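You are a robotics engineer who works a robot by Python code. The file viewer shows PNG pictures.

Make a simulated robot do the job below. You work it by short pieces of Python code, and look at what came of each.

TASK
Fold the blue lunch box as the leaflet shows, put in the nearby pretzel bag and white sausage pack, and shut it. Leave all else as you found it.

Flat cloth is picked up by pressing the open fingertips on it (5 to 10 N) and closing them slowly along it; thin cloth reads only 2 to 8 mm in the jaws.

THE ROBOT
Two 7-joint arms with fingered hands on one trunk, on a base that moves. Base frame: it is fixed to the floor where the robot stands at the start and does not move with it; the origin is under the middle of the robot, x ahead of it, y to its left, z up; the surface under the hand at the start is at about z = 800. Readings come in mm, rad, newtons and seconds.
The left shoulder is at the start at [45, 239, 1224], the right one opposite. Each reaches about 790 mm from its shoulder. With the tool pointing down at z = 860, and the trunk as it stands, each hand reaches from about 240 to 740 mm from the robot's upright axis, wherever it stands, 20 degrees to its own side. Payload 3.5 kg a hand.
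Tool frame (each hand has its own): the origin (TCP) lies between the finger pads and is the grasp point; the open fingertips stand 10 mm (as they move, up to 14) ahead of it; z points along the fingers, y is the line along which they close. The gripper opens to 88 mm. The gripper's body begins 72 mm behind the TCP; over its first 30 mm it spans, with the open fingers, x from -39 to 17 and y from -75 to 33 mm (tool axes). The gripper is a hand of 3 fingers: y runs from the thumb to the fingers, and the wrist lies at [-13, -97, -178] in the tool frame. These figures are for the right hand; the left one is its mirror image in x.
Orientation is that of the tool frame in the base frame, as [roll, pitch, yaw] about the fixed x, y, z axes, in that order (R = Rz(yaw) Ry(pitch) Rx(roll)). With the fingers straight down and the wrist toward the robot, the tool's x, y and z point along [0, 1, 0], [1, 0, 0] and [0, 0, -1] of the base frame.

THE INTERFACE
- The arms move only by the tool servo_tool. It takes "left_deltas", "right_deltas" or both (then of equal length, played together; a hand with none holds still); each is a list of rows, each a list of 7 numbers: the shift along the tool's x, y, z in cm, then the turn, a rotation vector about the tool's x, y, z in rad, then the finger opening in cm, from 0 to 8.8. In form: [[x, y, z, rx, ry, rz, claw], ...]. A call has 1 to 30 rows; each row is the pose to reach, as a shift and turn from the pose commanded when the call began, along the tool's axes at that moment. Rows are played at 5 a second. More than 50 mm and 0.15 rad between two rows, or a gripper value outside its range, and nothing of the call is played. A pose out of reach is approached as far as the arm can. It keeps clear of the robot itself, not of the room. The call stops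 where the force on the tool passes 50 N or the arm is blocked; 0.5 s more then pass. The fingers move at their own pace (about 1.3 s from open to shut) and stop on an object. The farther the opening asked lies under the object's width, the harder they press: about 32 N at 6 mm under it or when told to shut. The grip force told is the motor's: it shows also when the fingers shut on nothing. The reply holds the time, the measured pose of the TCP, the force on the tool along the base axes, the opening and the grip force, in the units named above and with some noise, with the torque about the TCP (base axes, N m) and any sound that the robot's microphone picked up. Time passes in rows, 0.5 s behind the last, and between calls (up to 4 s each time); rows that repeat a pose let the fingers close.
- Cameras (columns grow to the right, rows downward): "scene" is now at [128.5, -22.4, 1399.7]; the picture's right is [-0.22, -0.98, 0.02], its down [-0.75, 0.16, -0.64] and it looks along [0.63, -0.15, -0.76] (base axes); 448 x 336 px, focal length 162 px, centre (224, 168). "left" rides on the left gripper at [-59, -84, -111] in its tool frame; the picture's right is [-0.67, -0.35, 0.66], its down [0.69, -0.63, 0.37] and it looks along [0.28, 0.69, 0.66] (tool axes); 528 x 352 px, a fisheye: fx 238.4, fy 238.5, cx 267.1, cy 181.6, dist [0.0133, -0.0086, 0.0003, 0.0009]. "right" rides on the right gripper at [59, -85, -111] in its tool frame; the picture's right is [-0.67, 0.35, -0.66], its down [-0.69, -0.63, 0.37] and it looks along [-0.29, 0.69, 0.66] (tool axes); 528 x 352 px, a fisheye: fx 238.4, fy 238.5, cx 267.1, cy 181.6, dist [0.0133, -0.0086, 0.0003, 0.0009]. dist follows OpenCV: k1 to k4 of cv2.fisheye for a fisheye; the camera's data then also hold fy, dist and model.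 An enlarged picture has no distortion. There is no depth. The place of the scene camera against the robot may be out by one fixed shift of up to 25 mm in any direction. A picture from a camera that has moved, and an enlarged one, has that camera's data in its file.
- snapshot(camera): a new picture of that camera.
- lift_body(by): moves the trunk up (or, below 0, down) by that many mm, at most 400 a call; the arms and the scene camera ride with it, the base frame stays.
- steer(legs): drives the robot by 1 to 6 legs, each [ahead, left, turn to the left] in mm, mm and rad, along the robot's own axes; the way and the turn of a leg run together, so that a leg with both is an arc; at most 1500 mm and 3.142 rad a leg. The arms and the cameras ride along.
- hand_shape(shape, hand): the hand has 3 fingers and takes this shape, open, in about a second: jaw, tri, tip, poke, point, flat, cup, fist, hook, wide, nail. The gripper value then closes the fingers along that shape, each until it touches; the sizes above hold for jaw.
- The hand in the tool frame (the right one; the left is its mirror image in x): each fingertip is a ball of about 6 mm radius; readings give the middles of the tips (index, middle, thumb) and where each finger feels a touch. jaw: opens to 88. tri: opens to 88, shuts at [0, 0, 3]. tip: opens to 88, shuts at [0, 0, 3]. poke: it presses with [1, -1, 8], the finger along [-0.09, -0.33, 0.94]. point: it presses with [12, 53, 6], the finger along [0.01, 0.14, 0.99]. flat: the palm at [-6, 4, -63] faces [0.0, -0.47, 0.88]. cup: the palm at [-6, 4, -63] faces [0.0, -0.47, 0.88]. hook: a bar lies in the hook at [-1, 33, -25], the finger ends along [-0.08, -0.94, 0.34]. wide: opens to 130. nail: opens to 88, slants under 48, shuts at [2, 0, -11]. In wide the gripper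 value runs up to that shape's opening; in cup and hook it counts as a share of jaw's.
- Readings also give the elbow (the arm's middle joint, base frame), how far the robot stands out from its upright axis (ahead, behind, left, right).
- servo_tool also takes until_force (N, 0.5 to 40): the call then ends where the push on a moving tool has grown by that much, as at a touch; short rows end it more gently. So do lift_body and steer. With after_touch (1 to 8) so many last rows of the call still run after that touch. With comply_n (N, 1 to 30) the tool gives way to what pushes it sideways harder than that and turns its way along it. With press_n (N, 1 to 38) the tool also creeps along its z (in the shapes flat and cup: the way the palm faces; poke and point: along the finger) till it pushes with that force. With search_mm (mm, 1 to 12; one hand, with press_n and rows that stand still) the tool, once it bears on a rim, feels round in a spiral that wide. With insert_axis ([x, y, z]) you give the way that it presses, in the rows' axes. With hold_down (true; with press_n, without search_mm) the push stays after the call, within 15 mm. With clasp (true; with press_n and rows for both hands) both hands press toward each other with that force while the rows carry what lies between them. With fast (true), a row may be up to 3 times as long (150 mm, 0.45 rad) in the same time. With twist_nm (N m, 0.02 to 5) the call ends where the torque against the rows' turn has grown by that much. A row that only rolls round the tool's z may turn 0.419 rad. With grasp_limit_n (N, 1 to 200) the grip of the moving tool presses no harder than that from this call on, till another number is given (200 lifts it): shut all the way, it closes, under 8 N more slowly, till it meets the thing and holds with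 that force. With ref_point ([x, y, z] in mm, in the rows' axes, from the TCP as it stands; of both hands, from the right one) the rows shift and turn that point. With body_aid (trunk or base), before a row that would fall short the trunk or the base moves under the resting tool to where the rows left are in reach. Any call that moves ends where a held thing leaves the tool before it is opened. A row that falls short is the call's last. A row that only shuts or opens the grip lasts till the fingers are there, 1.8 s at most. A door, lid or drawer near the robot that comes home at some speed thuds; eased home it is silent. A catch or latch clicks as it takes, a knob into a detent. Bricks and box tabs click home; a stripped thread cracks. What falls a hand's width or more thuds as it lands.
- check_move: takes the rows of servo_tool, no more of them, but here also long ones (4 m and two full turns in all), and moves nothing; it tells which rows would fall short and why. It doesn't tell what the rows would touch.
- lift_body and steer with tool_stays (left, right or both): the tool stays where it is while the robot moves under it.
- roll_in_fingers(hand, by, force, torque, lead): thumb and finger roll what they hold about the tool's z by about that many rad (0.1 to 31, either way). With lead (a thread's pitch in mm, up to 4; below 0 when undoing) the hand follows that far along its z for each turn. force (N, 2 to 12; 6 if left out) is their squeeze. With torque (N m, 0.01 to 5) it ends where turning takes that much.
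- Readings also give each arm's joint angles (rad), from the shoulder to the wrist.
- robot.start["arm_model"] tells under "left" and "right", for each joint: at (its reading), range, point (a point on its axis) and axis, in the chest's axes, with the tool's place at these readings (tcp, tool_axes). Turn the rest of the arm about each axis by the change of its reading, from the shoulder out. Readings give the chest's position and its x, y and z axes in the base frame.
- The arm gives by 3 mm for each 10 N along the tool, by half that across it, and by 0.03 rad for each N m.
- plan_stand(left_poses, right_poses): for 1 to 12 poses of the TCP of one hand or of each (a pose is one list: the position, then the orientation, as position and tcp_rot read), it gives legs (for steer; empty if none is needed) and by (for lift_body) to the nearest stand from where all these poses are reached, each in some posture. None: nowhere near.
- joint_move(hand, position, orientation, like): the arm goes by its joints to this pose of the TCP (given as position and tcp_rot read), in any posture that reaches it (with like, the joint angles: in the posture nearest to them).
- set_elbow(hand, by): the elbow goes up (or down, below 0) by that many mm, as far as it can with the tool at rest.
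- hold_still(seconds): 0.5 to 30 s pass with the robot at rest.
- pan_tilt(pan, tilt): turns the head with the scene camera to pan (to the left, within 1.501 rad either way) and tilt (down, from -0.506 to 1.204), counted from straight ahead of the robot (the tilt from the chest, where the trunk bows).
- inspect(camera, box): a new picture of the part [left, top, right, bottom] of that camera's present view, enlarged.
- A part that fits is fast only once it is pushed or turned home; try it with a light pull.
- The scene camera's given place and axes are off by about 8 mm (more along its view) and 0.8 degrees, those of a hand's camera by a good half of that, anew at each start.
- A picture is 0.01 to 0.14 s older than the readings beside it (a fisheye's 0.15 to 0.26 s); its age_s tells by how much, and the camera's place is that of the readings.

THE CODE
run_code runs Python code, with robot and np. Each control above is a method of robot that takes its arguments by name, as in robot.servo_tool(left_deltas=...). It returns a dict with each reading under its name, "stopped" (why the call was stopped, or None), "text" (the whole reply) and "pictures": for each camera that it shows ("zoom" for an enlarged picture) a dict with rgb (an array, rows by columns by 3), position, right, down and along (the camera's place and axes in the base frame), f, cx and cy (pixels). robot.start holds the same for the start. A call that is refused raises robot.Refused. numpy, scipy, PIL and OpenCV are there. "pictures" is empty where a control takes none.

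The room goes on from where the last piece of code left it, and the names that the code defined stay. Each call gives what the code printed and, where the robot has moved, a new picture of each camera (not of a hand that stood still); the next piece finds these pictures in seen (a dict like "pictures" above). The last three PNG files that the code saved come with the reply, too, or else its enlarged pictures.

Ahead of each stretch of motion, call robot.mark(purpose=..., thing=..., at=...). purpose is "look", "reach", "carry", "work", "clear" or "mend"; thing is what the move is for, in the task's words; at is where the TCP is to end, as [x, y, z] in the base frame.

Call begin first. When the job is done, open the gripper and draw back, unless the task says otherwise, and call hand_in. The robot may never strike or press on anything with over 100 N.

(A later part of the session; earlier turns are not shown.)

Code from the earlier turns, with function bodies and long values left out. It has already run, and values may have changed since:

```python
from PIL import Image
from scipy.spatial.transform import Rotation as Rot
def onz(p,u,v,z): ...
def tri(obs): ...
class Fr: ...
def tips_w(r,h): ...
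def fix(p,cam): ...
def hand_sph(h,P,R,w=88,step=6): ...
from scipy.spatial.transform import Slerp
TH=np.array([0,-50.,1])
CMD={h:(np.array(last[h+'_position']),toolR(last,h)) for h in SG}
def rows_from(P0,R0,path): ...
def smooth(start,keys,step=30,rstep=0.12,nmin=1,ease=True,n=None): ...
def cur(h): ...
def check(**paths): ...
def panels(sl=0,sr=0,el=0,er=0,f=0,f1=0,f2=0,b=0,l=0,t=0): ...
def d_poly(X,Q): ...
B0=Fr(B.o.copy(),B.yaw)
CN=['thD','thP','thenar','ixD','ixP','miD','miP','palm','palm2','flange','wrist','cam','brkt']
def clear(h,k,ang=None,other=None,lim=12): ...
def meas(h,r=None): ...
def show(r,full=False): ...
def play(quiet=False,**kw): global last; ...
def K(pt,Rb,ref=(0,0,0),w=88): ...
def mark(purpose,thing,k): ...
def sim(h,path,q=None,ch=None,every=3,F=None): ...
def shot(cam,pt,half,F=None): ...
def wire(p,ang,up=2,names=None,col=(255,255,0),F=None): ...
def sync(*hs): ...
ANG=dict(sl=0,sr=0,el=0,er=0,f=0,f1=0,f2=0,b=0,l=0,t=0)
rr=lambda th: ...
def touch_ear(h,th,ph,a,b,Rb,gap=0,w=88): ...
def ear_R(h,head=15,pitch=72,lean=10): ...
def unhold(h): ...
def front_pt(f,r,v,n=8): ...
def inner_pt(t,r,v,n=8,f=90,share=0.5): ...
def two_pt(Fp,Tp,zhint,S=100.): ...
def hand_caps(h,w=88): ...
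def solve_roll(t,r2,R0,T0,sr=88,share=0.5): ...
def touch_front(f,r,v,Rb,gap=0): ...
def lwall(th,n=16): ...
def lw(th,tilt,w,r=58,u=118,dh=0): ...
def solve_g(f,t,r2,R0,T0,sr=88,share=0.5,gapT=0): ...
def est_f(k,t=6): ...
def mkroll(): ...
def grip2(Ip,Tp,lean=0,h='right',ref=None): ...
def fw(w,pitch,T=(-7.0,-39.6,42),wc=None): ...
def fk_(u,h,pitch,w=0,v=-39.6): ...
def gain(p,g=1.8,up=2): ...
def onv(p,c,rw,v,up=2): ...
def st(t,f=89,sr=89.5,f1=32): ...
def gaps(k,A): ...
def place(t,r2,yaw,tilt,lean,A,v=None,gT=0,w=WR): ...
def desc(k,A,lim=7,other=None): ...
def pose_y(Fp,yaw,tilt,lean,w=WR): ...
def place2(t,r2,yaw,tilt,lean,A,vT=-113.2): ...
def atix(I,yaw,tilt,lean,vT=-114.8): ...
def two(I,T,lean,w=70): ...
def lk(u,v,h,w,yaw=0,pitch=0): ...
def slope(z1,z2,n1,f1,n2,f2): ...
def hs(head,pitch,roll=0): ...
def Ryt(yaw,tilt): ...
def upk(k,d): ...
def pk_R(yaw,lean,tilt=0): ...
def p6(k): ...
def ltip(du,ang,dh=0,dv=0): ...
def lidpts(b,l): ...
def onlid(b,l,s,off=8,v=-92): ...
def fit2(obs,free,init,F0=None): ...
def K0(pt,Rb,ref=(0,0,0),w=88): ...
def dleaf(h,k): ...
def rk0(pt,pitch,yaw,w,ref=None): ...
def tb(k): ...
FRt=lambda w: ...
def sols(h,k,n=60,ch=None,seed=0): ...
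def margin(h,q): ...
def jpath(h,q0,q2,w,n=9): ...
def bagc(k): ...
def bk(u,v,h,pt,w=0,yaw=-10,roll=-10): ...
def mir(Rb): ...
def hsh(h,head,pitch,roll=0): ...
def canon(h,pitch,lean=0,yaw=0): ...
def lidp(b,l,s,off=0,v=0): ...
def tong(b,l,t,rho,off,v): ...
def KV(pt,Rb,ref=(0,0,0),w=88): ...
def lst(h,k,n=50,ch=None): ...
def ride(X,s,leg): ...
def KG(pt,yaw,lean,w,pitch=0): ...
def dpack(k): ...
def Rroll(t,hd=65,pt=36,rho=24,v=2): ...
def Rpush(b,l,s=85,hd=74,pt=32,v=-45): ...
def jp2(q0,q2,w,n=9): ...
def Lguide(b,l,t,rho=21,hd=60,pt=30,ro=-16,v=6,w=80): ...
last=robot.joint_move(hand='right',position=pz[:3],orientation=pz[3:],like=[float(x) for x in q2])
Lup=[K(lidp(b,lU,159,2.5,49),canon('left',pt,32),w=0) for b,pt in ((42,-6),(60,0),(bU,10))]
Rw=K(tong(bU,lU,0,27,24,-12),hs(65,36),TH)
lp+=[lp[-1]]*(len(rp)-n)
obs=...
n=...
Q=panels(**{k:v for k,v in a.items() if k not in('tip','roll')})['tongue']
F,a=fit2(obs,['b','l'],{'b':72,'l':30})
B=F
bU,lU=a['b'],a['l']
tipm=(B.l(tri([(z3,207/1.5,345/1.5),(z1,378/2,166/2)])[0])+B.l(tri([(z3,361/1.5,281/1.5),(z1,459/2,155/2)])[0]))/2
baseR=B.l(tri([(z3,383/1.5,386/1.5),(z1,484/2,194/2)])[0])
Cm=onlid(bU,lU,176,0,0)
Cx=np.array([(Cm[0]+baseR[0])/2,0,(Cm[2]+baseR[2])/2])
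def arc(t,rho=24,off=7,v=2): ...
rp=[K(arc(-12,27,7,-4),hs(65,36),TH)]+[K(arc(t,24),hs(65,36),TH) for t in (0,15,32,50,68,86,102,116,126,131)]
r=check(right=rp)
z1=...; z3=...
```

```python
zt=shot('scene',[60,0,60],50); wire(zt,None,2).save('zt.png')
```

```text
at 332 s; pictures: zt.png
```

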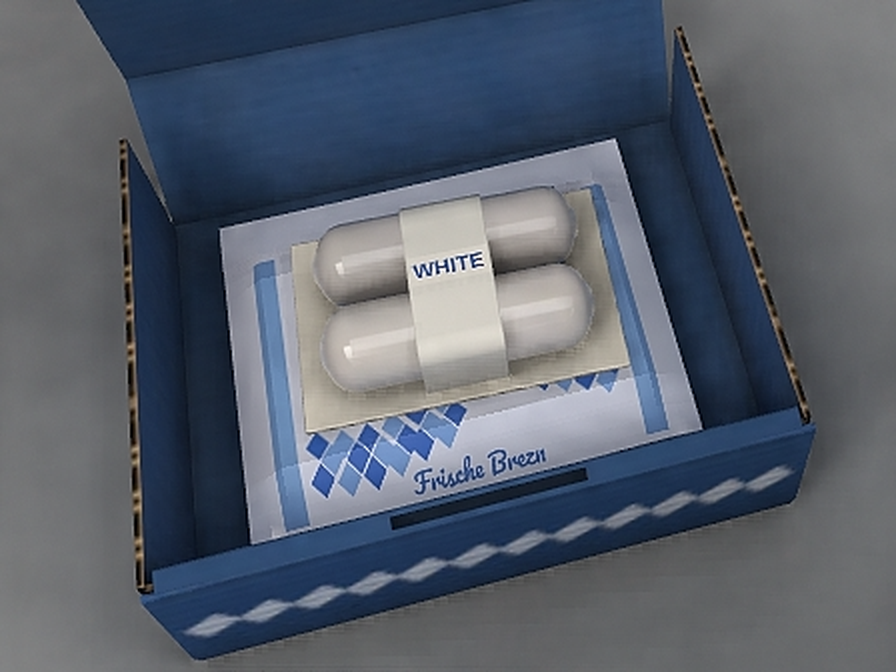

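```python
obs=[(zt,123,140,2,('sideL',2)),(zt,679,28,2,('sideR',2)),(zt,142,592,2,('sideL',3)),(zt,807,421,2,('sideR',3)),(zt,126,78,2,('lid',3)),(z3,555,632,1.5,('sideR',2)),(z3,497,590,1.5,('lid',0)),(z3,195,466,1.5,('tongue',5)),(z3,414,365,1.5,('tongue',0))]
F,a=fit2(obs,['b','l'],{}); B=F; bU,lU=a['b'],a['l']; ANG.update(b=bU,l=lU,t=70); print(lidpts(bU,lU),B0.l(B.o),np.degrees(B.yaw-B0.yaw),'from axis',B.l([*last['robot x, y, heading'][:2],0]))
for c in ((391,517),(393,530),(585,468),(588,480)): print(B.l(onz(zt,c[0]/2,c[1]/2,B.o[2]+79.5)).round(1))
def plan_close(du,**g):
    global B
    Bk=B; B=Fr(B.w([du,0,0]),B.yaw)
    try:
        Rs=[Rpush(90,30,100),Rpush(90,55,95),Rpush(90,76,90),Rpush(90,76,90),Rpush(90,84,90)]
        Ls=[K([120,60,260],canon('left',10,35),w=60),K([20,50,200],hsh('left',70,40,-10),w=60),Lguide(90,74,75,**g),Lguide(90,77,98,**g),Lguide(90,83,94,**g)]
        print(du,g,clear('left',Ls[3],{**ANG,'b':90,'l':77,'t':98},other=Rs[3],lim=12))
        r=robot.check_move(left_deltas=rows_from(*CMD['left'],Ls),right_deltas=rows_from(*CMD['right'],Rs)); print('   ',r['text'].split('\n')[0])
    finally: B=Bk
for du in (0,-20):
    plan_close(du,hd=62,pt=28,ro=-22,w=68); plan_close(du,hd=76,pt=25,ro=-35,w=44)
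```

```text
res [1.9 2.8 1.3 0.8 2.2 3.8 2.9 1.8 1. ] shift [-11.8  -2.9   1. ] {'b': 68.2, 'l': 32.2}
(array([208.,  74.]), array([176., 247.])) [ 47.72 -57.02   0.  ] 2.9931854770015973 from axis [-320.19   24.61 -802.67]
[ 5.  31.7 79.5]
[ 0.7 31.7 79.5]
[  4.3 -33.5  79.5]
[  0.1 -33.5  79.5]
0 {'hd': 62, 'pt': 28, 'ro': -22, 'w': 68} lid:mcp 4, tongue:thD -0
    left hand would fall short: row 2, 3 (row 2: joint 4 at its end (1 is at the shoulder); short by 65.0 mm and 0.175 rad; another posture of the arm reaches the last pose; with body_aid the robot looks for a place from which the rows are in reach)
0 {'hd': 76, 'pt': 25, 'ro': -35, 'w': 44} lid:palm2 -1, tongue:thD -0
    left hand would fall short: row 2, 3 (row 2: joint 4 at its end (1 is at the shoulder); short by 65.0 mm and 0.175 rad; another posture of the arm reaches the last pose; with body_aid the robot looks for a place from which the rows are in reach)
-20 {'hd': 62, 'pt': 28, 'ro': -22, 'w': 68} lid:mcp 4, tongue:thD -0
    left hand would fall short: row 2, 3, 4, 5 (row 2: joint 4 at its end (1 is at the shoulder); short by 96.0 mm and 0.262 rad; another posture of the arm reaches the last pose; with body_aid the robot looks for a place from which the rows are in reach)
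-20 {'hd': 76, 'pt': 25, 'ro': -35, 'w': 44} lid:palm2 -1, tongue:thD -0
    left hand would fall short: row 2, 3, 4, 5 (row 2: joint 4 at its end (1 is at the shoulder); short by 96.0 mm and 0.262 rad; another posture of the arm reaches the last pose; with body_aid the robot looks for a place from which the rows are in reach)
at 332 s; pictures: scene
```

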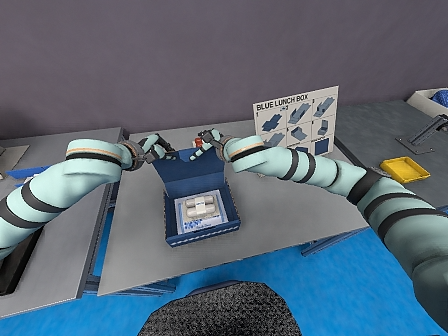

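```python
mark('work','lid of the blue lunch box (make room for the arms)',cur('left'))
last=robot.steer(legs=[[-110,-10,0]],tool_stays='both'); show(last); sync('left','right'); print(last['robot x, y, heading'],last['left_joint angles'],last['right_joint angles'])
zt=shot('scene',[80,0,100],62); wire(zt,{**ANG,'t':131},2).save('zt.png')
z3=shot('left',[150,-30,190],130); wire(z3,{**ANG,'t':131},1.5).save('z3.png')
for du in (0,-25):
    plan_close(du,hd=62,pt=28,ro=-22,w=68)
```

```text
t 335.3 stopped: None
  | left_touch: [[-4.5, 0.3, 3.5], [8.4, -2.3, 0.3], [-0.9, -3.8, 2.2]]
  | right_touch: [-, -, [-1.4, -43.3, 4.5]]
  left tcp [185.63  49.37 226.23] F [ 1.43  0.01 -2.1 ] w 0.3 g 25.5 tips [[188.4, 44.0, 225.6], [187.8, 56.7, 221.3], [178.5, 47.6, 224.2]]
  right tcp [204.4  -19.38 231.13] F [-0.89 -0.61  0.1 ] w 79.6 g 0.0 tips [[250.3, -37.0, 233.6], [248.7, -43.8, 222.1], [162.4, 2.0, 230.7]]
[70.4, -47.0, -0.278] [1.019, 0.698, -0.714, 1.641, 1.072, -1.115, 1.438] [1.105, 0.618, -0.902, 1.588, 0.726, -1.038, 2.265]
0 {'hd': 62, 'pt': 28, 'ro': -22, 'w': 68} lid:mcp 4, tongue:thD -0
    every row is in reach
-25 {'hd': 62, 'pt': 28, 'ro': -22, 'w': 68} lid:mcp 4, tongue:thD -0
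    every row is in reach
at 336 s; pictures: scene, right, left, zt.png, z3.png
```

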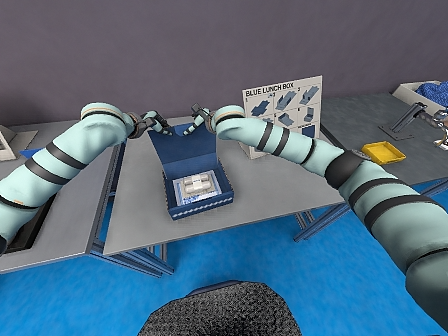

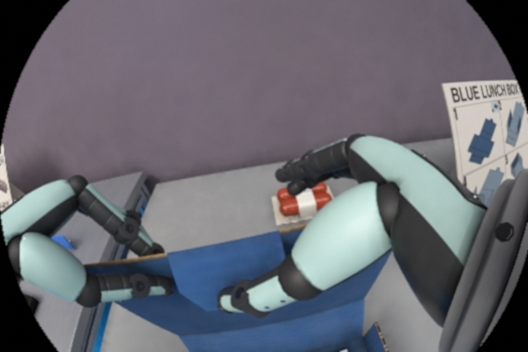

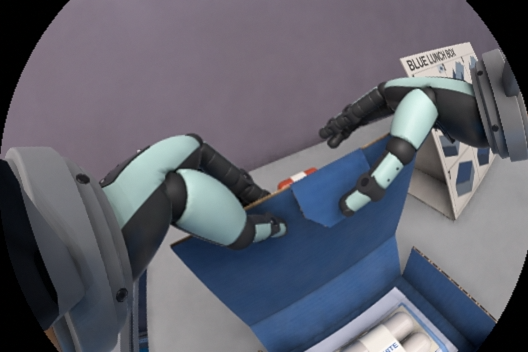

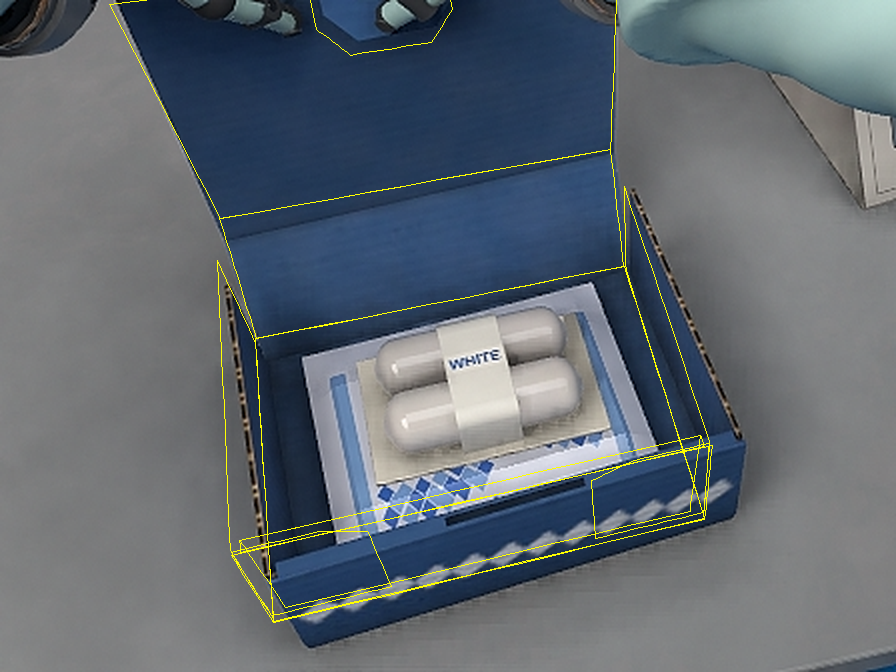

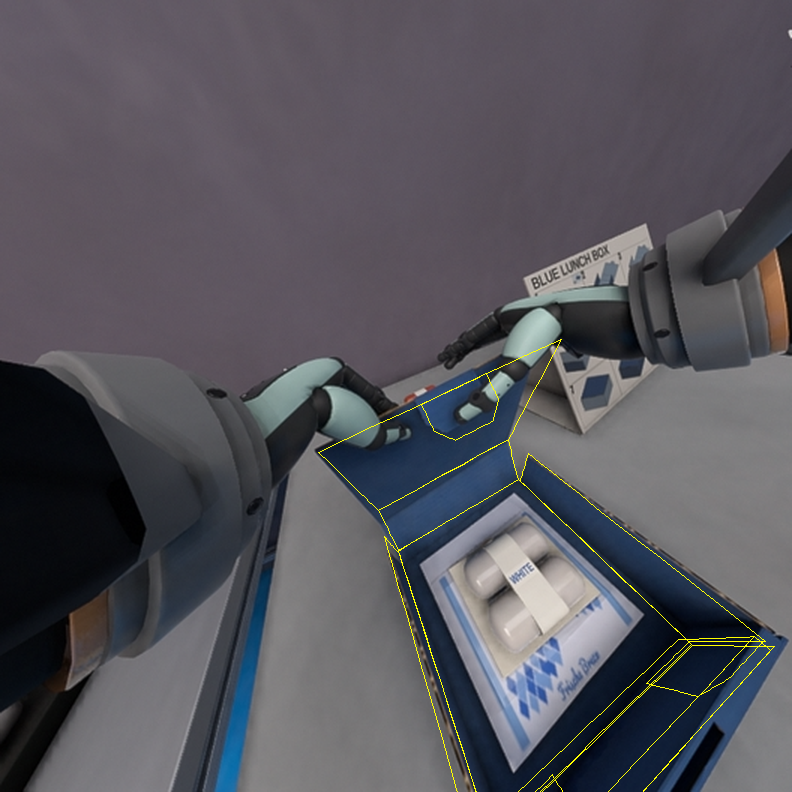

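```python
pl=fix(seen['left'],'left')
obs=[(zt,227,286,2,('sideL',2)),(zt,633,189,2,('sideR',2)),(zt,269,577,2,('sideL',3)),(zt,739,440,2,('sideR',3)),(zt,232,239,2,('lid',3)),(zt,311,646,2,[-1.6,112,-1]),(zt,736,515,2,[-1.6,-112,-1]),(pl,413,247,1,('sideR',2)),(pl,394,237,1,('lid',0)),(pl,170,244,1,('lid',2)),(pl,293,194,1,('tongue',5)),(pl,363,149,1,('tongue',0))]
F,a=fit2(obs,['b','l','tip','roll'],{}); print(B0.l(F.o),np.degrees(F.yaw-B0.yaw),'axis',F.l([*last['robot x, y, heading'][:2],0]))
print('L',F.l(tips_w(last,'left')).round(1),F.l(meas('left')[0]).round(1),'R',F.l(tips_w(last,'right')).round(1))
print(B0.l(F.w([[0,112,0],[0,-112,0]])))
```

```text
res [0.9 2.3 1.7 2.5 4.1 2.3 2.  2.1 5.7 5.  3.9 1.5] shift [ -9.5 -15.2   3.8] {'b': 66.3, 'l': 29.3, 'tip': -1.2, 'roll': -0.5}
[ 39.06 -72.67   0.  ] 6.764402441649032 axis [-414.96   64.11 -802.67]
L [[201.3  46.  225.6]
 [201.6  58.7 221.3]
 [191.6  50.3 224.2]] [198.9  51.6 226.2] R [[257.8 -38.9 233.6]
 [255.7 -45.5 222.1]
 [172.6   5.8 230.7]]
[[  25.87   38.55    0.  ]
 [  52.25 -183.89    0.  ]]
at 336 s; pictures: none, as the robot has not moved
```

```python
B=F; bU,lU=a['b'],a['l']; ANG.update(b=bU,l=lU)
Cx=np.array([195.,0,242.]); 
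ra=[K(arc(t,r_,7,v_),hs(65,36),TH) for t,r_,v_ in ((112,25,4),(88,26,2),(62,30,-2))]
rb=smooth(ra[-1],[K([186,-15,288],hs(66,35),TH),K([178,-32,240],hs(70,33),TH),K(lidp(88,50,97,24,-42),hs(74,32),TH)],n=13)
Ld=[K(lidp(b,l,154,2.5,50),canon('left',pt,32),w=0) for b,l,pt in ((68,40,16),(73,49,22),(82,52,28),(88,50,30))]
lp=[cur('left')]*4+smooth(cur('left'),Ld,n=10); rp=ra+rb; lp+=[lp[-1]]*(len(rp)-len(lp))
for i in range(0,len(rp),2):
    j=np.clip((i-3)/10,0,1); A={**ANG,'b':np.interp(j,[0,.25,.5,.8,1],[66,68,73,82,88]),'l':np.interp(j,[0,.25,.5,.8,1],[29,40,49,52,50]),'t':65}
    print(i,B.l(rp[i][0]+rp[i][1]@TH).round(),B.l(lp[i][0]).round(),clear('right',rp[i],A,other=lp[i],lim=15),dleaf('right',rp[i]))
r=check(left=lp,right=rp)
if 'every row is in reach' in r['text']:
    mark('work','lid of the blue lunch box',lp[-1]); play(left=lp,right=rp)
    A={**ANG,'b':88,'l':50,'t':65}
    zt=shot('scene',[70,0,110],62); wire(zt,A,2).save('zt.png')
    pl=fix(robot.snapshot(camera='left')['pictures']['left'],'left'); wire(pl,A,2).save('z3.png')
    pr=fix(robot.snapshot(camera='right')['pictures']['right'],'right'); wire(pr,A,2).save('z2.png')
```

```text
0 [170.   4. 237.] [199.  52. 226.] lid:palm 9, tongue:thP -8 175
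2 [170.  -2. 260.] [199.  52. 226.] tongue:thD -5 171
4 [184. -11. 285.] [192.  51. 226.]  161
6 [185. -23. 277.] [164.  50. 222.]  148
8 [178. -32. 241.] [133.  50. 212.]  137
10 [167. -35. 215.] [102.  50. 200.]  136
12 [150. -38. 190.] [ 75.  50. 188.]  137
14 [130. -41. 168.] [ 68.  50. 185.]  140
every row is in reach
left fingertips at the last pose, as now bent (base frame): [[548.0, -142.0, 989.0], [550.0, -129.0, 985.0], [540.0, -137.0, 984.0]]
right fingertips at the last pose, as now bent (base frame): [[678.0, -275.0, 969.0], [676.0, -281.0, 957.0], [590.0, -237.0, 966.0]]
t 339.5 stopped: None
  | left_touch: [[-3.7, -0.8, 3.6], [11.7, 1.5, 5.9], [0.1, -5.0, 2.0]]
  | left joints allow a turn about the tool's z of: [5.411, -1.047]
  | right joints allow a turn about the tool's z of: [2.094, -1.745]
  left tcp [ 66.89  49.17 189.13] F [0.75 1.03 3.  ] w 0.3 g 24.8 tips [[68.4, 44.3, 189.4], [74.4, 55.9, 187.0], [61.7, 49.0, 184.2]]
  right tcp [173.63 -58.78 164.63] F [-0.95 -1.06  0.  ] w 85.8 g 0.0 tips [[221.9, -68.4, 167.4], [221.6, -74.7, 155.4], [125.3, -43.7, 164.6]]
at 339 s; pictures: scene, right, left, zt.png, z3.png, z2.png
```

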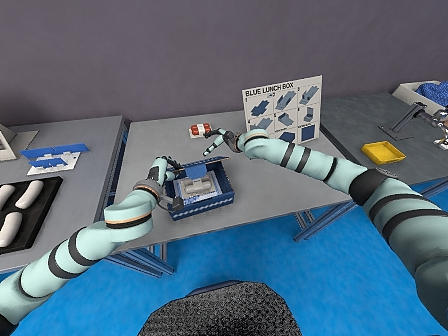

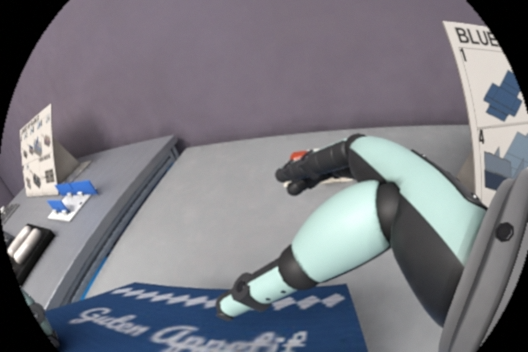

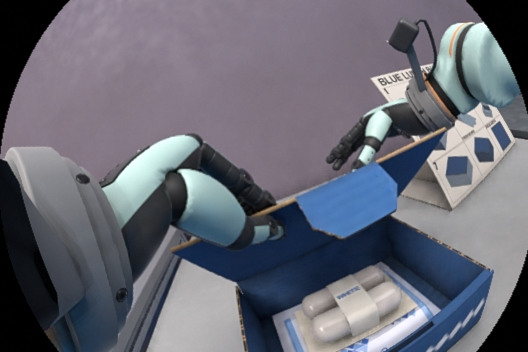

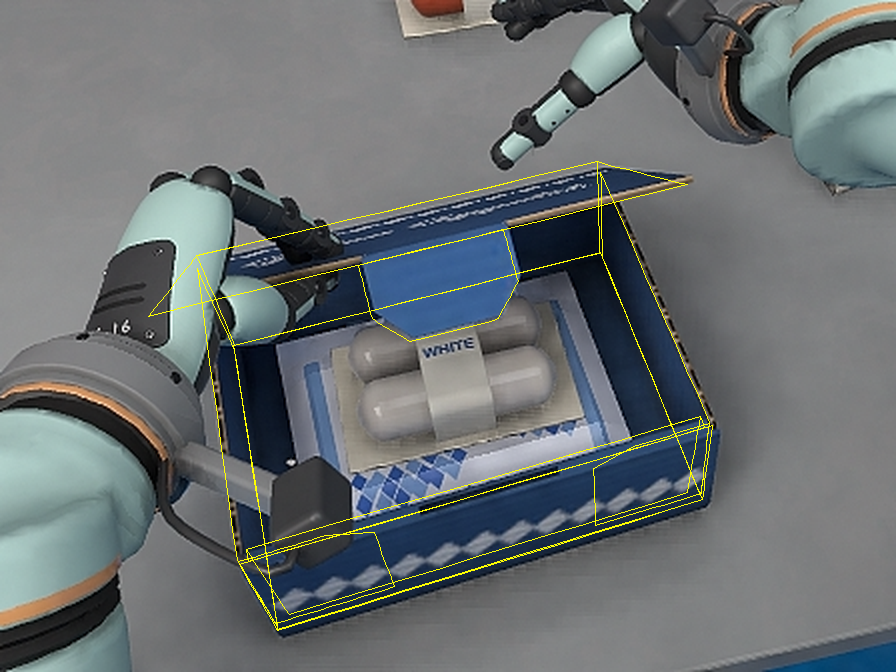

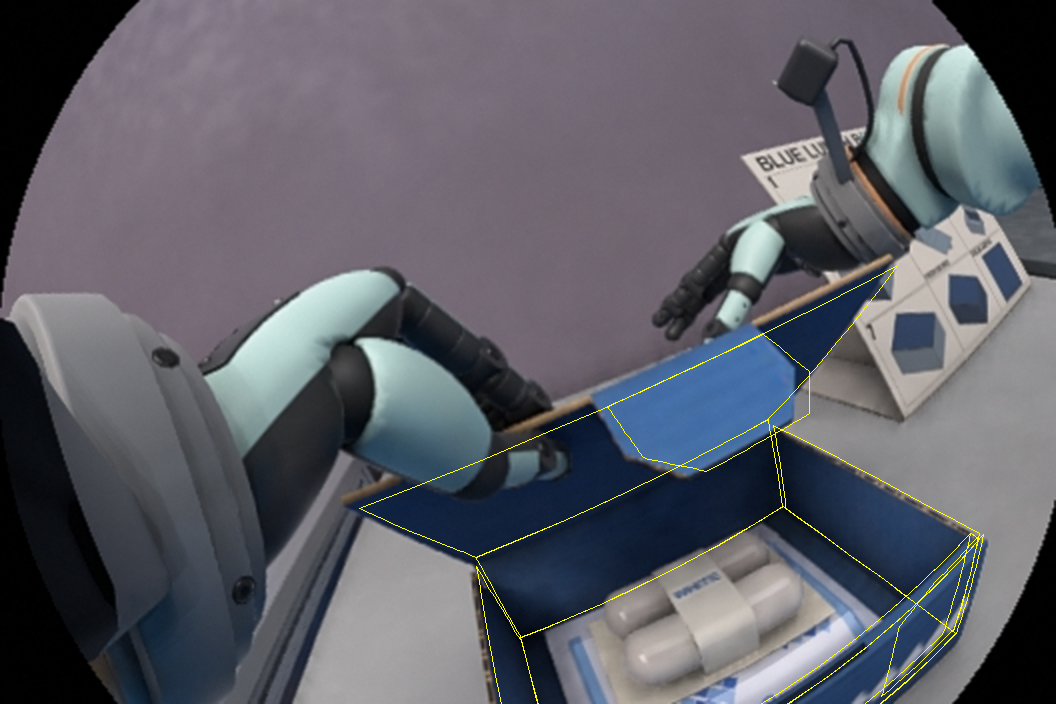

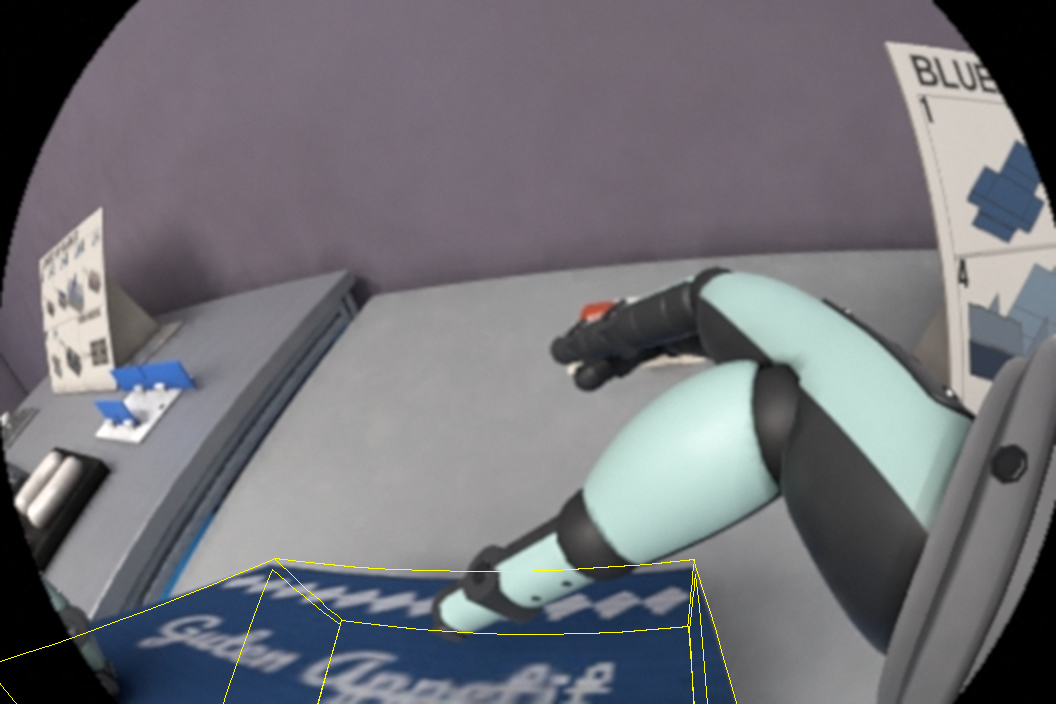

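```python
obs=[(zt,712,424,2,('sideR',3)),(zt,239,562,2,('sideL',3)),(zt,283,636,2,[-1.6,112,-1]),(zt,708,506,2,[-1.6,-112,-1]),(zt,692,180,2,('lid',1)),(zt,410,338,2,('tongue',3)),(zt,500,315,2,('tongue',2)),(zt,362,260,2,('tongue',5)),(zt,508,225,2,('tongue',0)),
 (pl,988,540,2,('sideR',3)),(pl,343,497,2,('lid',2)),(pl,891,257,2,('lid',1)),(pl,690,477,2,('tongue',3)),(pl,762,437,2,('tongue',2)),(pl,593,397,2,('tongue',5)),(pl,750,323,2,('tongue',0)),(pl,471,570,2,('sideL',2)),(pr,692,567,2,('lid',0)),(pr,268,564,2,('lid',3))]
F,a=fit2(obs,['b','l','t'],{'b':90,'l':48,'t':70}); B=F; ANG.update(b=a['b'],l=a['l'],t=a['t']); print(B0.l(B.o),np.degrees(B.yaw-B0.yaw))
print('L',B.l(tips_w(last,'left')).round(1),'R',B.l(tips_w(last,'right')).round(1))
bb,ll=a['b'],a['l']
G1=dict(hd=62,pt=28,ro=-22,w=68)
def Rp(l,s=88,off=6.5,v=-14): return K(lidp(min(bb,91),l,s,off,v),hs(74,34),TH)
for l in (ll,62,72,78,90): print(l,clear('right',Rp(l),{**ANG,'l':l},other=cur('left') if l==ll else Lguide(90,min(l,83),98,**G1),lim=20),dleaf('right',Rp(l)))
```

```text
res [1.  2.3 2.5 1.9 2.5 3.1 4.6 2.4 2.6 3.7 2.6 1.9 3.  6.8 2.8 3.3 2.9 0.2 1.8] shift [-2.8  0.1  0.3] {'b': 89.0, 'l': 47.1, 't': 103.6}
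[ 36.26 -72.92   0.  ] 7.109737620315341
L [[ 71.4  43.8 189.4]
 [ 77.5  55.3 187. ]
 [ 64.8  48.6 184.2]] R [[224.3 -69.9 167.4]
 [223.9 -76.1 155.4]
 [127.9 -44.6 164.6]]
47.09215997307416 lid:flange -18 169
62 lid:flange -1 174
72 lid:thD -1, hand:thD 17 175
78 back:miD 14, lid:thD -1, hand:thD 13 176
90 back:miD -1, lid:miD -1, hand:thD 13 175
at 339 s; pictures: none, as the robot has not moved
```

```python
za=shot('scene',[40,0,190],22); zb=shot('left',[40,0,190],75)
a_,b_=wire(za,None,2),gain(zb,1.3,2); im=Image.new('RGB',(a_.width+b_.width,max(a_.height,b_.height))); im.paste(a_,(0,0)); im.paste(b_,(a_.width,0)); im.save('p.png')
def Rp(l,s=88,off=6.5,v=-25,hd=88,pt=42,ro=0,w=88): return K(lidp(90,l,s,off,v),hs(hd,pt,ro),(0,-w/2-6,1),w)
for hd,pt,v in ((88,42,-25),(85,48,-20),(80,40,-38),(92,36,-25)):
    print(hd,pt,v,[clear('right',Rp(l,hd=hd,pt=pt,v=v),{**ANG,'b':90,'l':l},other=cur('left') if l==47 else Lguide(90,min(l,83),98,**G1),lim=14) for l in (47,62,78)])
    k=Rp(47,hd=hd,pt=pt,v=v); X,rs,ids=hand_sph('right',*k,step=3); d=d_poly(B.l(X),panels(**{**ANG,'b':90,'l':47})['lid'])-rs; print('    ',{CN[i]:round(float(d[ids==i].min())) for i in set(ids) if d[ids==i].min()<20})
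    print('    ',sim('right',smooth(cur('right'),[k,Rp(78,hd=hd,pt=pt,v=v)]),every=0).round(2))
```

```text
88 42 -25 ['lid:thD -1', 'lid:thD -1', 'lid:thD -1']
     {'thD': 0, 'thP': 11, 'flange': 15}
     [ 1.07  0.76 -1.24  1.49  1.13 -0.37  1.39]
85 48 -20 ['lid:thD -1', 'lid:thD -1', 'lid:thD -1']
     {'thD': 0, 'thP': 11, 'flange': 16}
     [ 1.03  0.73 -1.14  1.55  0.97 -0.61  1.58]
80 40 -38 ['lid:thD -1', 'lid:thD -1', 'back:miD 14, lid:thD -1']
     {'thD': 0, 'thP': 10, 'flange': 10}
     [ 0.9   0.76 -1.04  1.57  0.87 -0.51  1.64]
92 36 -25 ['lid:thD -1', 'lid:thD -1', 'lid:thD -1']
     {'thD': 0, 'thP': 11, 'flange': 16}
     [ 1.1   0.76 -1.32  1.4   1.82 -0.21  0.69]
at 339 s; pictures: p.png
```

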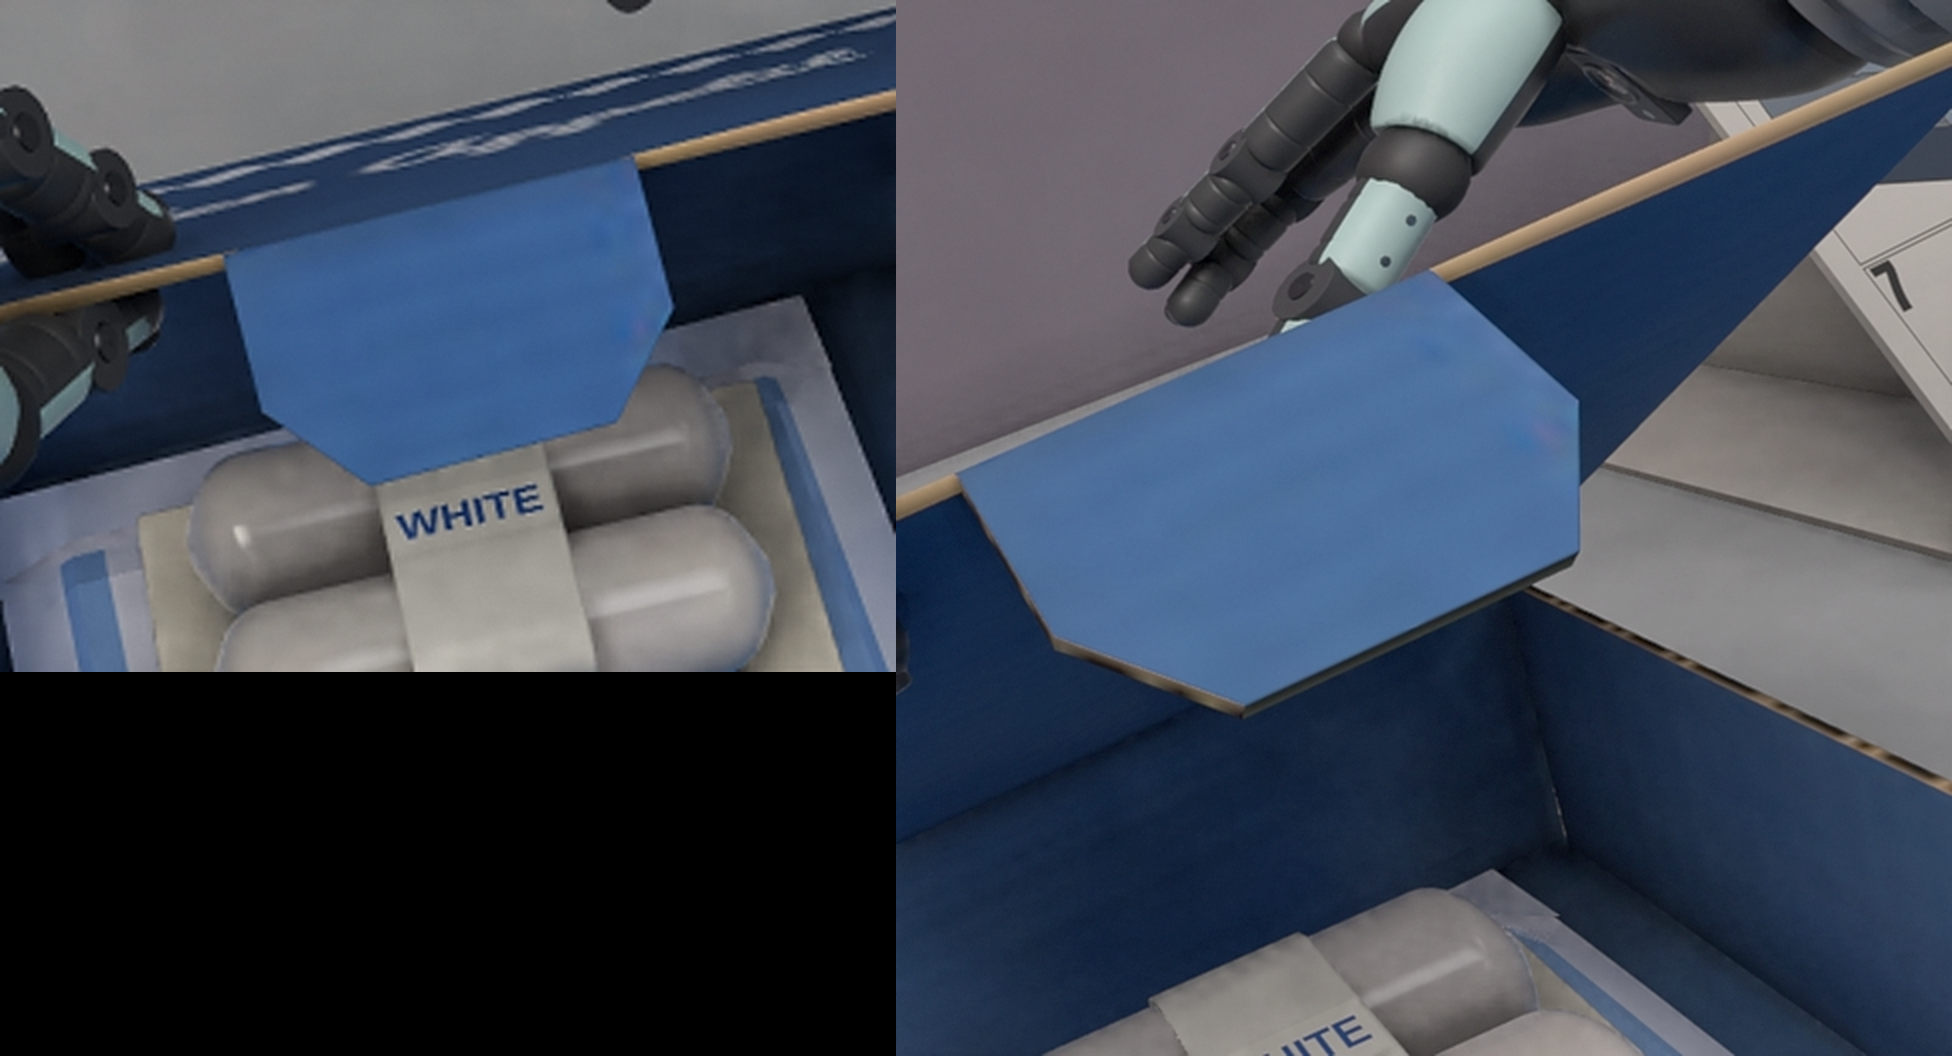

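```python
TP={}
for n,a,b in (('baseL',(224,254),(60,474)),('baseR',(631,157),(538,270)),('shL',(263,412),(158,638)),('shR',(672,311),(683,401)),('tipL',(374,486),(347,706)),('tipR',(619,422),(682,551))):
    X,e=tri([(za,a[0]/2,a[1]/2),(zb,b[0]/2,b[1]/2)]); TP[n]=B.l(X); print(n,TP[n].round(1),np.round(e,1))
d=(TP['tipL']+TP['tipR']-TP['baseL']-TP['baseR'])/2; print(d,np.linalg.norm(d),np.degrees(np.arctan2(d[2],d[0]))%360)
cb=(TP['baseL']+TP['baseR'])/2; print(np.degrees(np.arctan2(cb[2]-80,cb[0]-178)),np.hypot(cb[2]-80,cb[0]-178))
print(B.l(za['position']),B.l(zb['position']))
```

```text
baseL [ 55.5  30.3 201.2] [2.7 2.7]
baseR [ 55.5 -30.8 200.8] [1.7 1.7]
shL [ 37.   30.4 187.7] [2.7 2.7]
shR [ 36.6 -30.9 187.7] [2. 2.]
tipL [ 27.3  17.5 177.6] [2.6 2.6]
tipR [ 26.8 -19.6 177.9] [2. 2.]
[-28.44  -0.76 -23.25] 36.7402846283732 219.2697487338272
135.35639720938195 172.20745975498218
[-257.32   26.65  569.79] [-76.41  60.71 253.01]
at 339 s; pictures: none, as the robot has not moved
```

```python
ANG.update(b=90,l=46,t=83)
def Rp(l,s=88,off=7,v=-22): return K(lidp(90,l,s,off,v),hs(86,45),TH)
def Lg(l,t,gap=0,rho=21,hd=62,pt=28,ro=-24,v=6,w=64): return K(tong(90,l,t,rho,7+gap,v),hsh('left',hd,pt,ro),(0,-w/2-6,1),w)
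sync('left'); kl=cur('left'); e=B.R@np.array([-0.71,0,0.70])
ra=smooth(cur('right'),[Rp(46,88,15,-30),Rp(46.5)],n=5)
la=[kl]*5+[(kl[0],kl[1],22),(kl[0]+e*3,kl[1],40),(kl[0]+e*10,kl[1],46),(kl[0]+e*24+B.R@[0,4,0],kl[1],48)]
ra+=[ra[-1]]*4
n=12; ls=np.interp(np.arange(1,n+1),[0,1,2,10,11,12],[46.5,47.5,49.5,69,71,72]); rb=[Rp(l,88+2.5*(l-46)/26) for l in ls]
Rmid=Slerp([0,1],Rot.from_matrix([kl[1],Lg(72,83)[1]]))
lb=smooth(la[-1],[(kl[0]+e*44+B.R@[-6,8,-10],Rmid(0.2).as_matrix(),54),(B.w([0,30,178]),Rmid(0.65).as_matrix(),60),Lg(72,83,10)],n=n)
for i in range(n): print(round(ls[i]),B.l(lb[i][0]+lb[i][1]@[0,-lb[i][2]/2-6,1]).round(),B.l(lb[i][0]+lb[i][1]@[2,lb[i][2]/2+6,2]).round(),clear('left',lb[i],{**ANG,'l':ls[i]},other=rb[i],lim=14))
r=check(left=la+lb,right=ra+rb)
```

```text
48 [ 21.  54. 192.] [ 75.  56. 221.] 
50 [ 10.  55. 193.] [ 67.  59. 223.] 
52 [ -0.  53. 192.] [ 59.  58. 223.] 
54 [-11.  47. 188.] [ 50.  54. 218.] 
57 [-20.  39. 181.] [ 41.  48. 211.] 
59 [-28.  31. 172.] [ 35.  42. 201.] 
62 [-31.  24. 163.] [ 33.  37. 192.] 
64 [-31.  19. 155.] [ 35.  34. 183.] 
67 [-29.  14. 146.] [ 38.  31. 173.] 
69 [-24.  10. 136.] [ 44.  28. 163.] 
71 [-18.   7. 127.] [ 51.  27. 153.] 
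72 [-14.   6. 123.] [ 55.  26. 148.] tongue:thD 10
every row is in reach
left fingertips at the last pose, as now bent (base frame): [[492.0, -165.0, 939.0], [497.0, -155.0, 930.0], [485.0, -162.0, 932.0]]
right fingertips at the last pose, as now bent (base frame): [[655.0, -228.0, 920.0], [654.0, -237.0, 910.0], [557.0, -211.0, 917.0]]
at 339 s; pictures: scene
```

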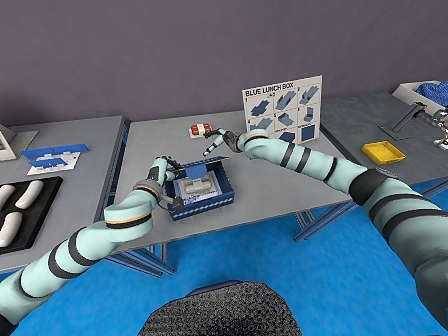

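```python
mark('work','lid of the blue lunch box',rb[-1])
play(left=la+lb,right=ra+rb); ANG.update(l=72)
def views(pt=[0,0,95],hs_=16,hl=55,name='p.png'):
    za=shot('scene',pt,hs_); zb=shot('left',pt,hl)
    a_,b_=gain(za,1.3,2),gain(zb,1.3,2); im=Image.new('RGB',(a_.width+b_.width,max(a_.height,b_.height))); im.paste(a_,(0,0)); im.paste(b_,(a_.width,0)); im.save(name); return za,zb
zt=shot('scene',[70,0,90],58); wire(zt,ANG,2).save('zt.png')
za,zb=views(hs_=20,hl=75)
```

```text
t 345.0 stopped: None
  | right_touch: [-, -, [-3.6, -59.9, 0.4]]
  | left joints allow a turn about the tool's z of: [4.887, -0.873]
  | right joints allow a turn about the tool's z of: [2.094, -1.571]
  left tcp [ 21.14  15.91 135.23] F [ 0.1  -0.69 -0.5 ] w 61.8 g 0.1 tips [[54.9, 20.5, 149.9], [57.5, 28.8, 138.9], [-12.8, 5.0, 121.1]]
  right tcp [144.47 -27.98 115.43] F [0.62 0.6  1.5 ] w 85.8 g 0.0 tips [[193.7, -26.9, 117.3], [194.5, -35.4, 106.8], [90.2, -25.7, 116.5]]
at 345 s; pictures: scene, right, left, zt.png, p.png
```

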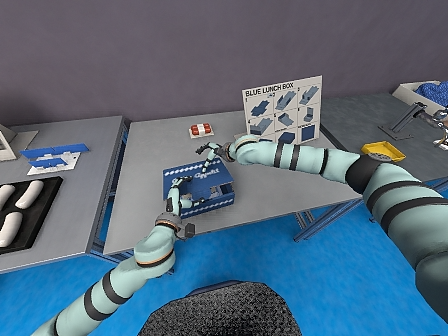

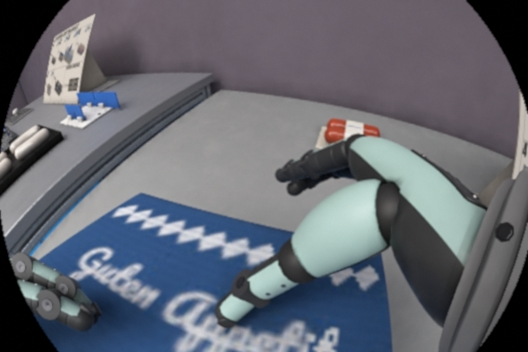

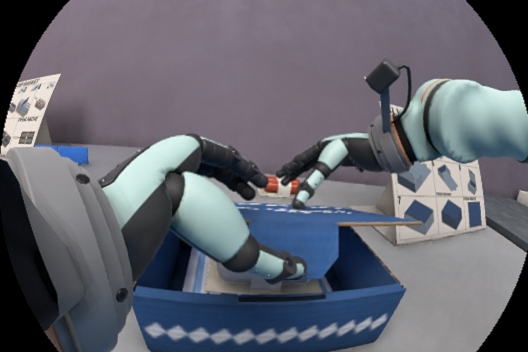

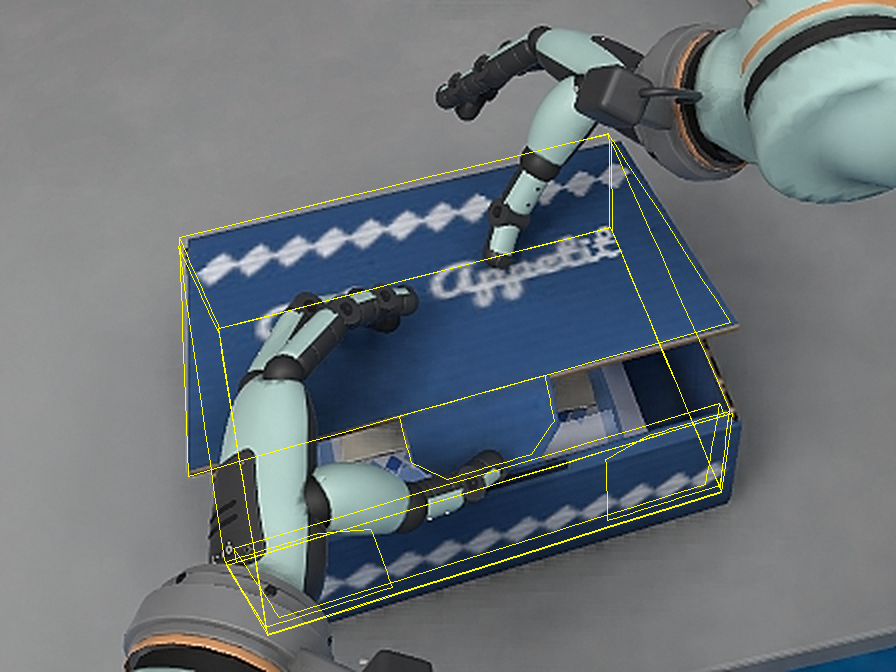

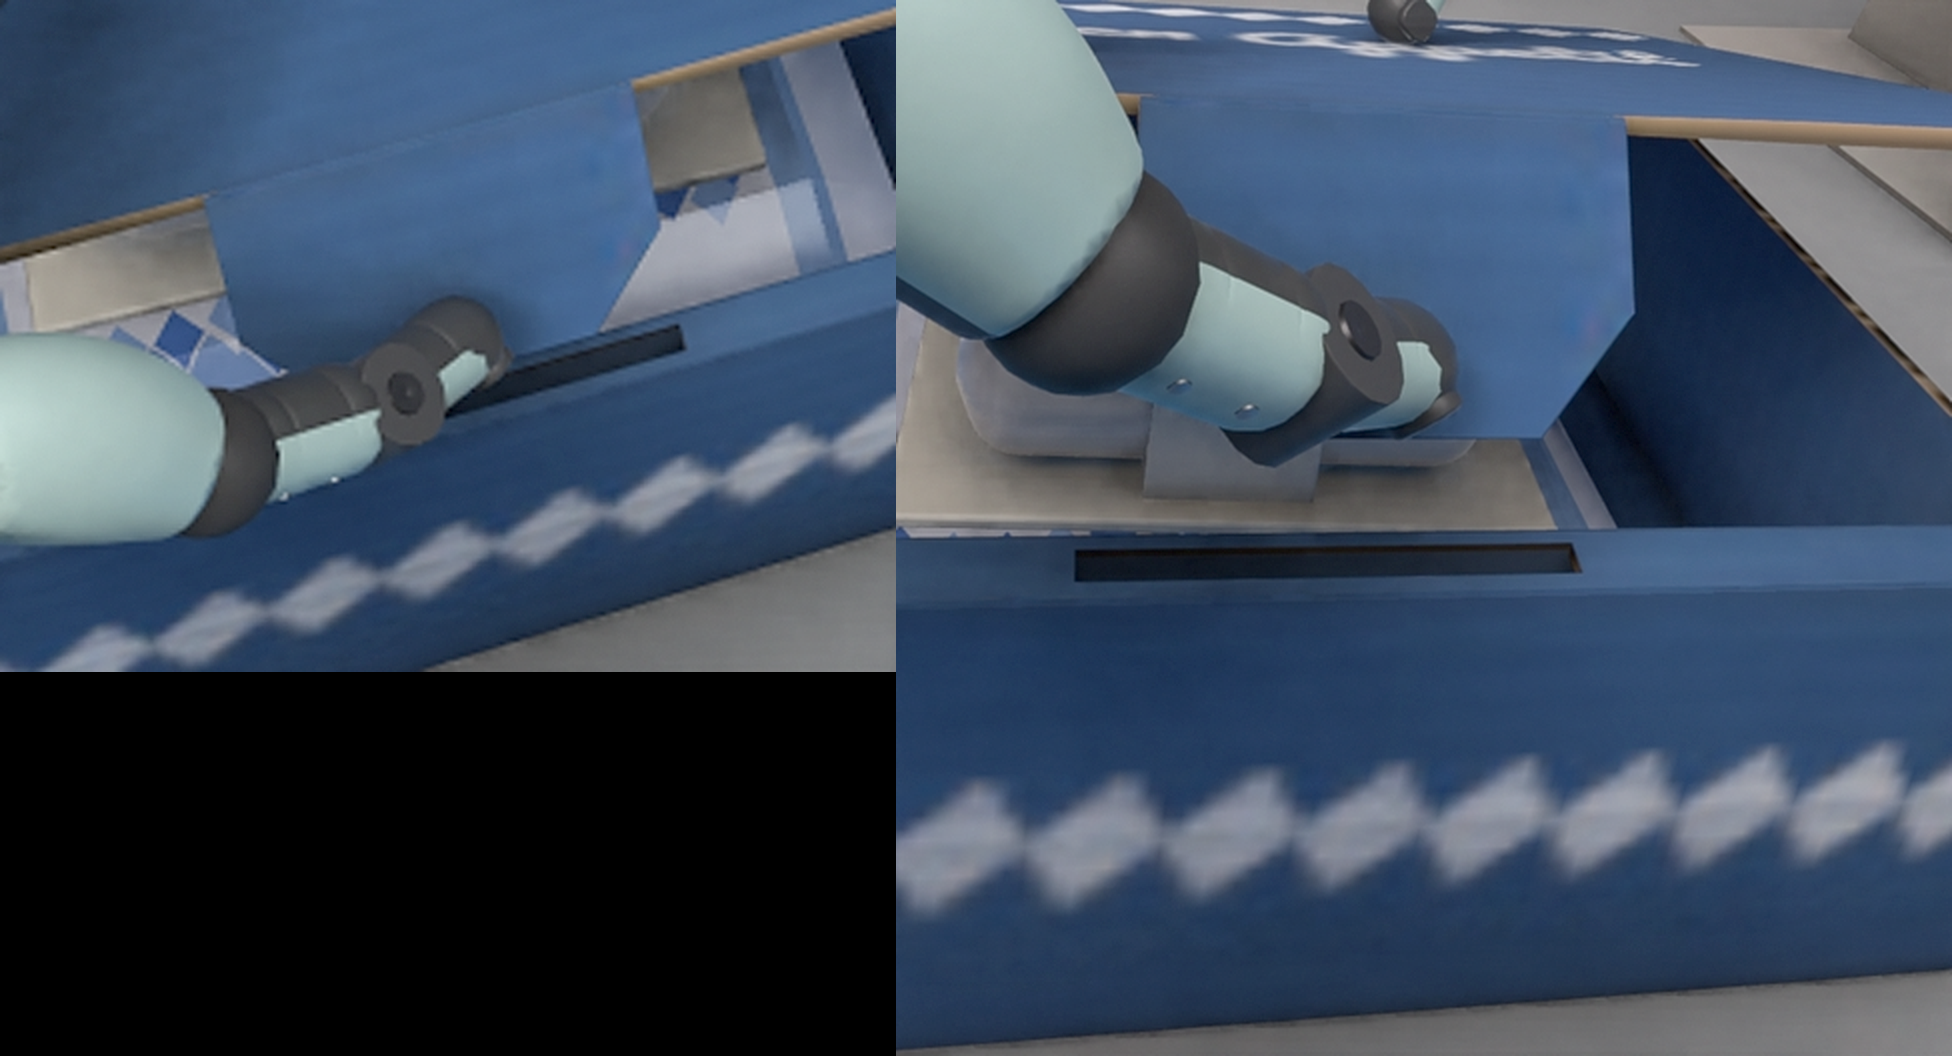

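```python
def tp(za,zb,L):
    o={}
    for n,a,b in L:
        X,e=tri([(za,a[0]/2,a[1]/2),(zb,b[0]/2,b[1]/2)]); o[n]=B.l(X); print(n,o[n].round(1),np.round(e,1))
    return o
TP=tp(za,zb,(('slotRear',(682,325),(677,544)),('slotFront',(685,349),(686,572)),('tipR',(599,331),(644,438)),('shR',(659,228),(739,313)),('baseR',(632,82),(728,117)),('baseL',(204,197),(245,95))))
for n,b in (('sRr',(677,544)),('sRf',(686,572)),('sLr',(179,550)),('sLf',(179,582))): print(n,B.l(onz(zb,b[0]/2,b[1]/2,B.o[2]+80)).round(1))
d=TP['tipR']-TP['baseR']; print(np.degrees(np.arctan2(d[2],d[0]))%360,np.hypot(d[0],d[2]))
print(B.l(za['position']).round(),B.l(zb['position']).round(),B.l(CMD['right'][0]+CMD['right'][1]@TH).round(1))
```

```text
slotRear [  5.8 -34.5  70.8] [1.5 1.5]
slotFront [  1.8 -34.   70.2] [1.3 1.3]
tipR [ -6.6 -19.  100. ] [1.8 1.8]
shR [ -1.4 -30.3 114.4] [1.5 1.5]
baseR [ 10.8 -30.4 134.8] [1.8 1.8]
baseL [ 10.1  30.9 136.2] [2.3 2.3]
sRr [ -1.6 -28.   80. ]
sRf [ -6.  -27.4  80. ]
sLr [-0.4 36.7 80. ]
sLf [-5.1 36.9 80. ]
243.4823906440558 38.895392748895986
[-257.   27.  570.] [-121.   50.  204.] [ 94.1 -22.  114.6]
at 345 s; pictures: none, as the robot has not moved
```

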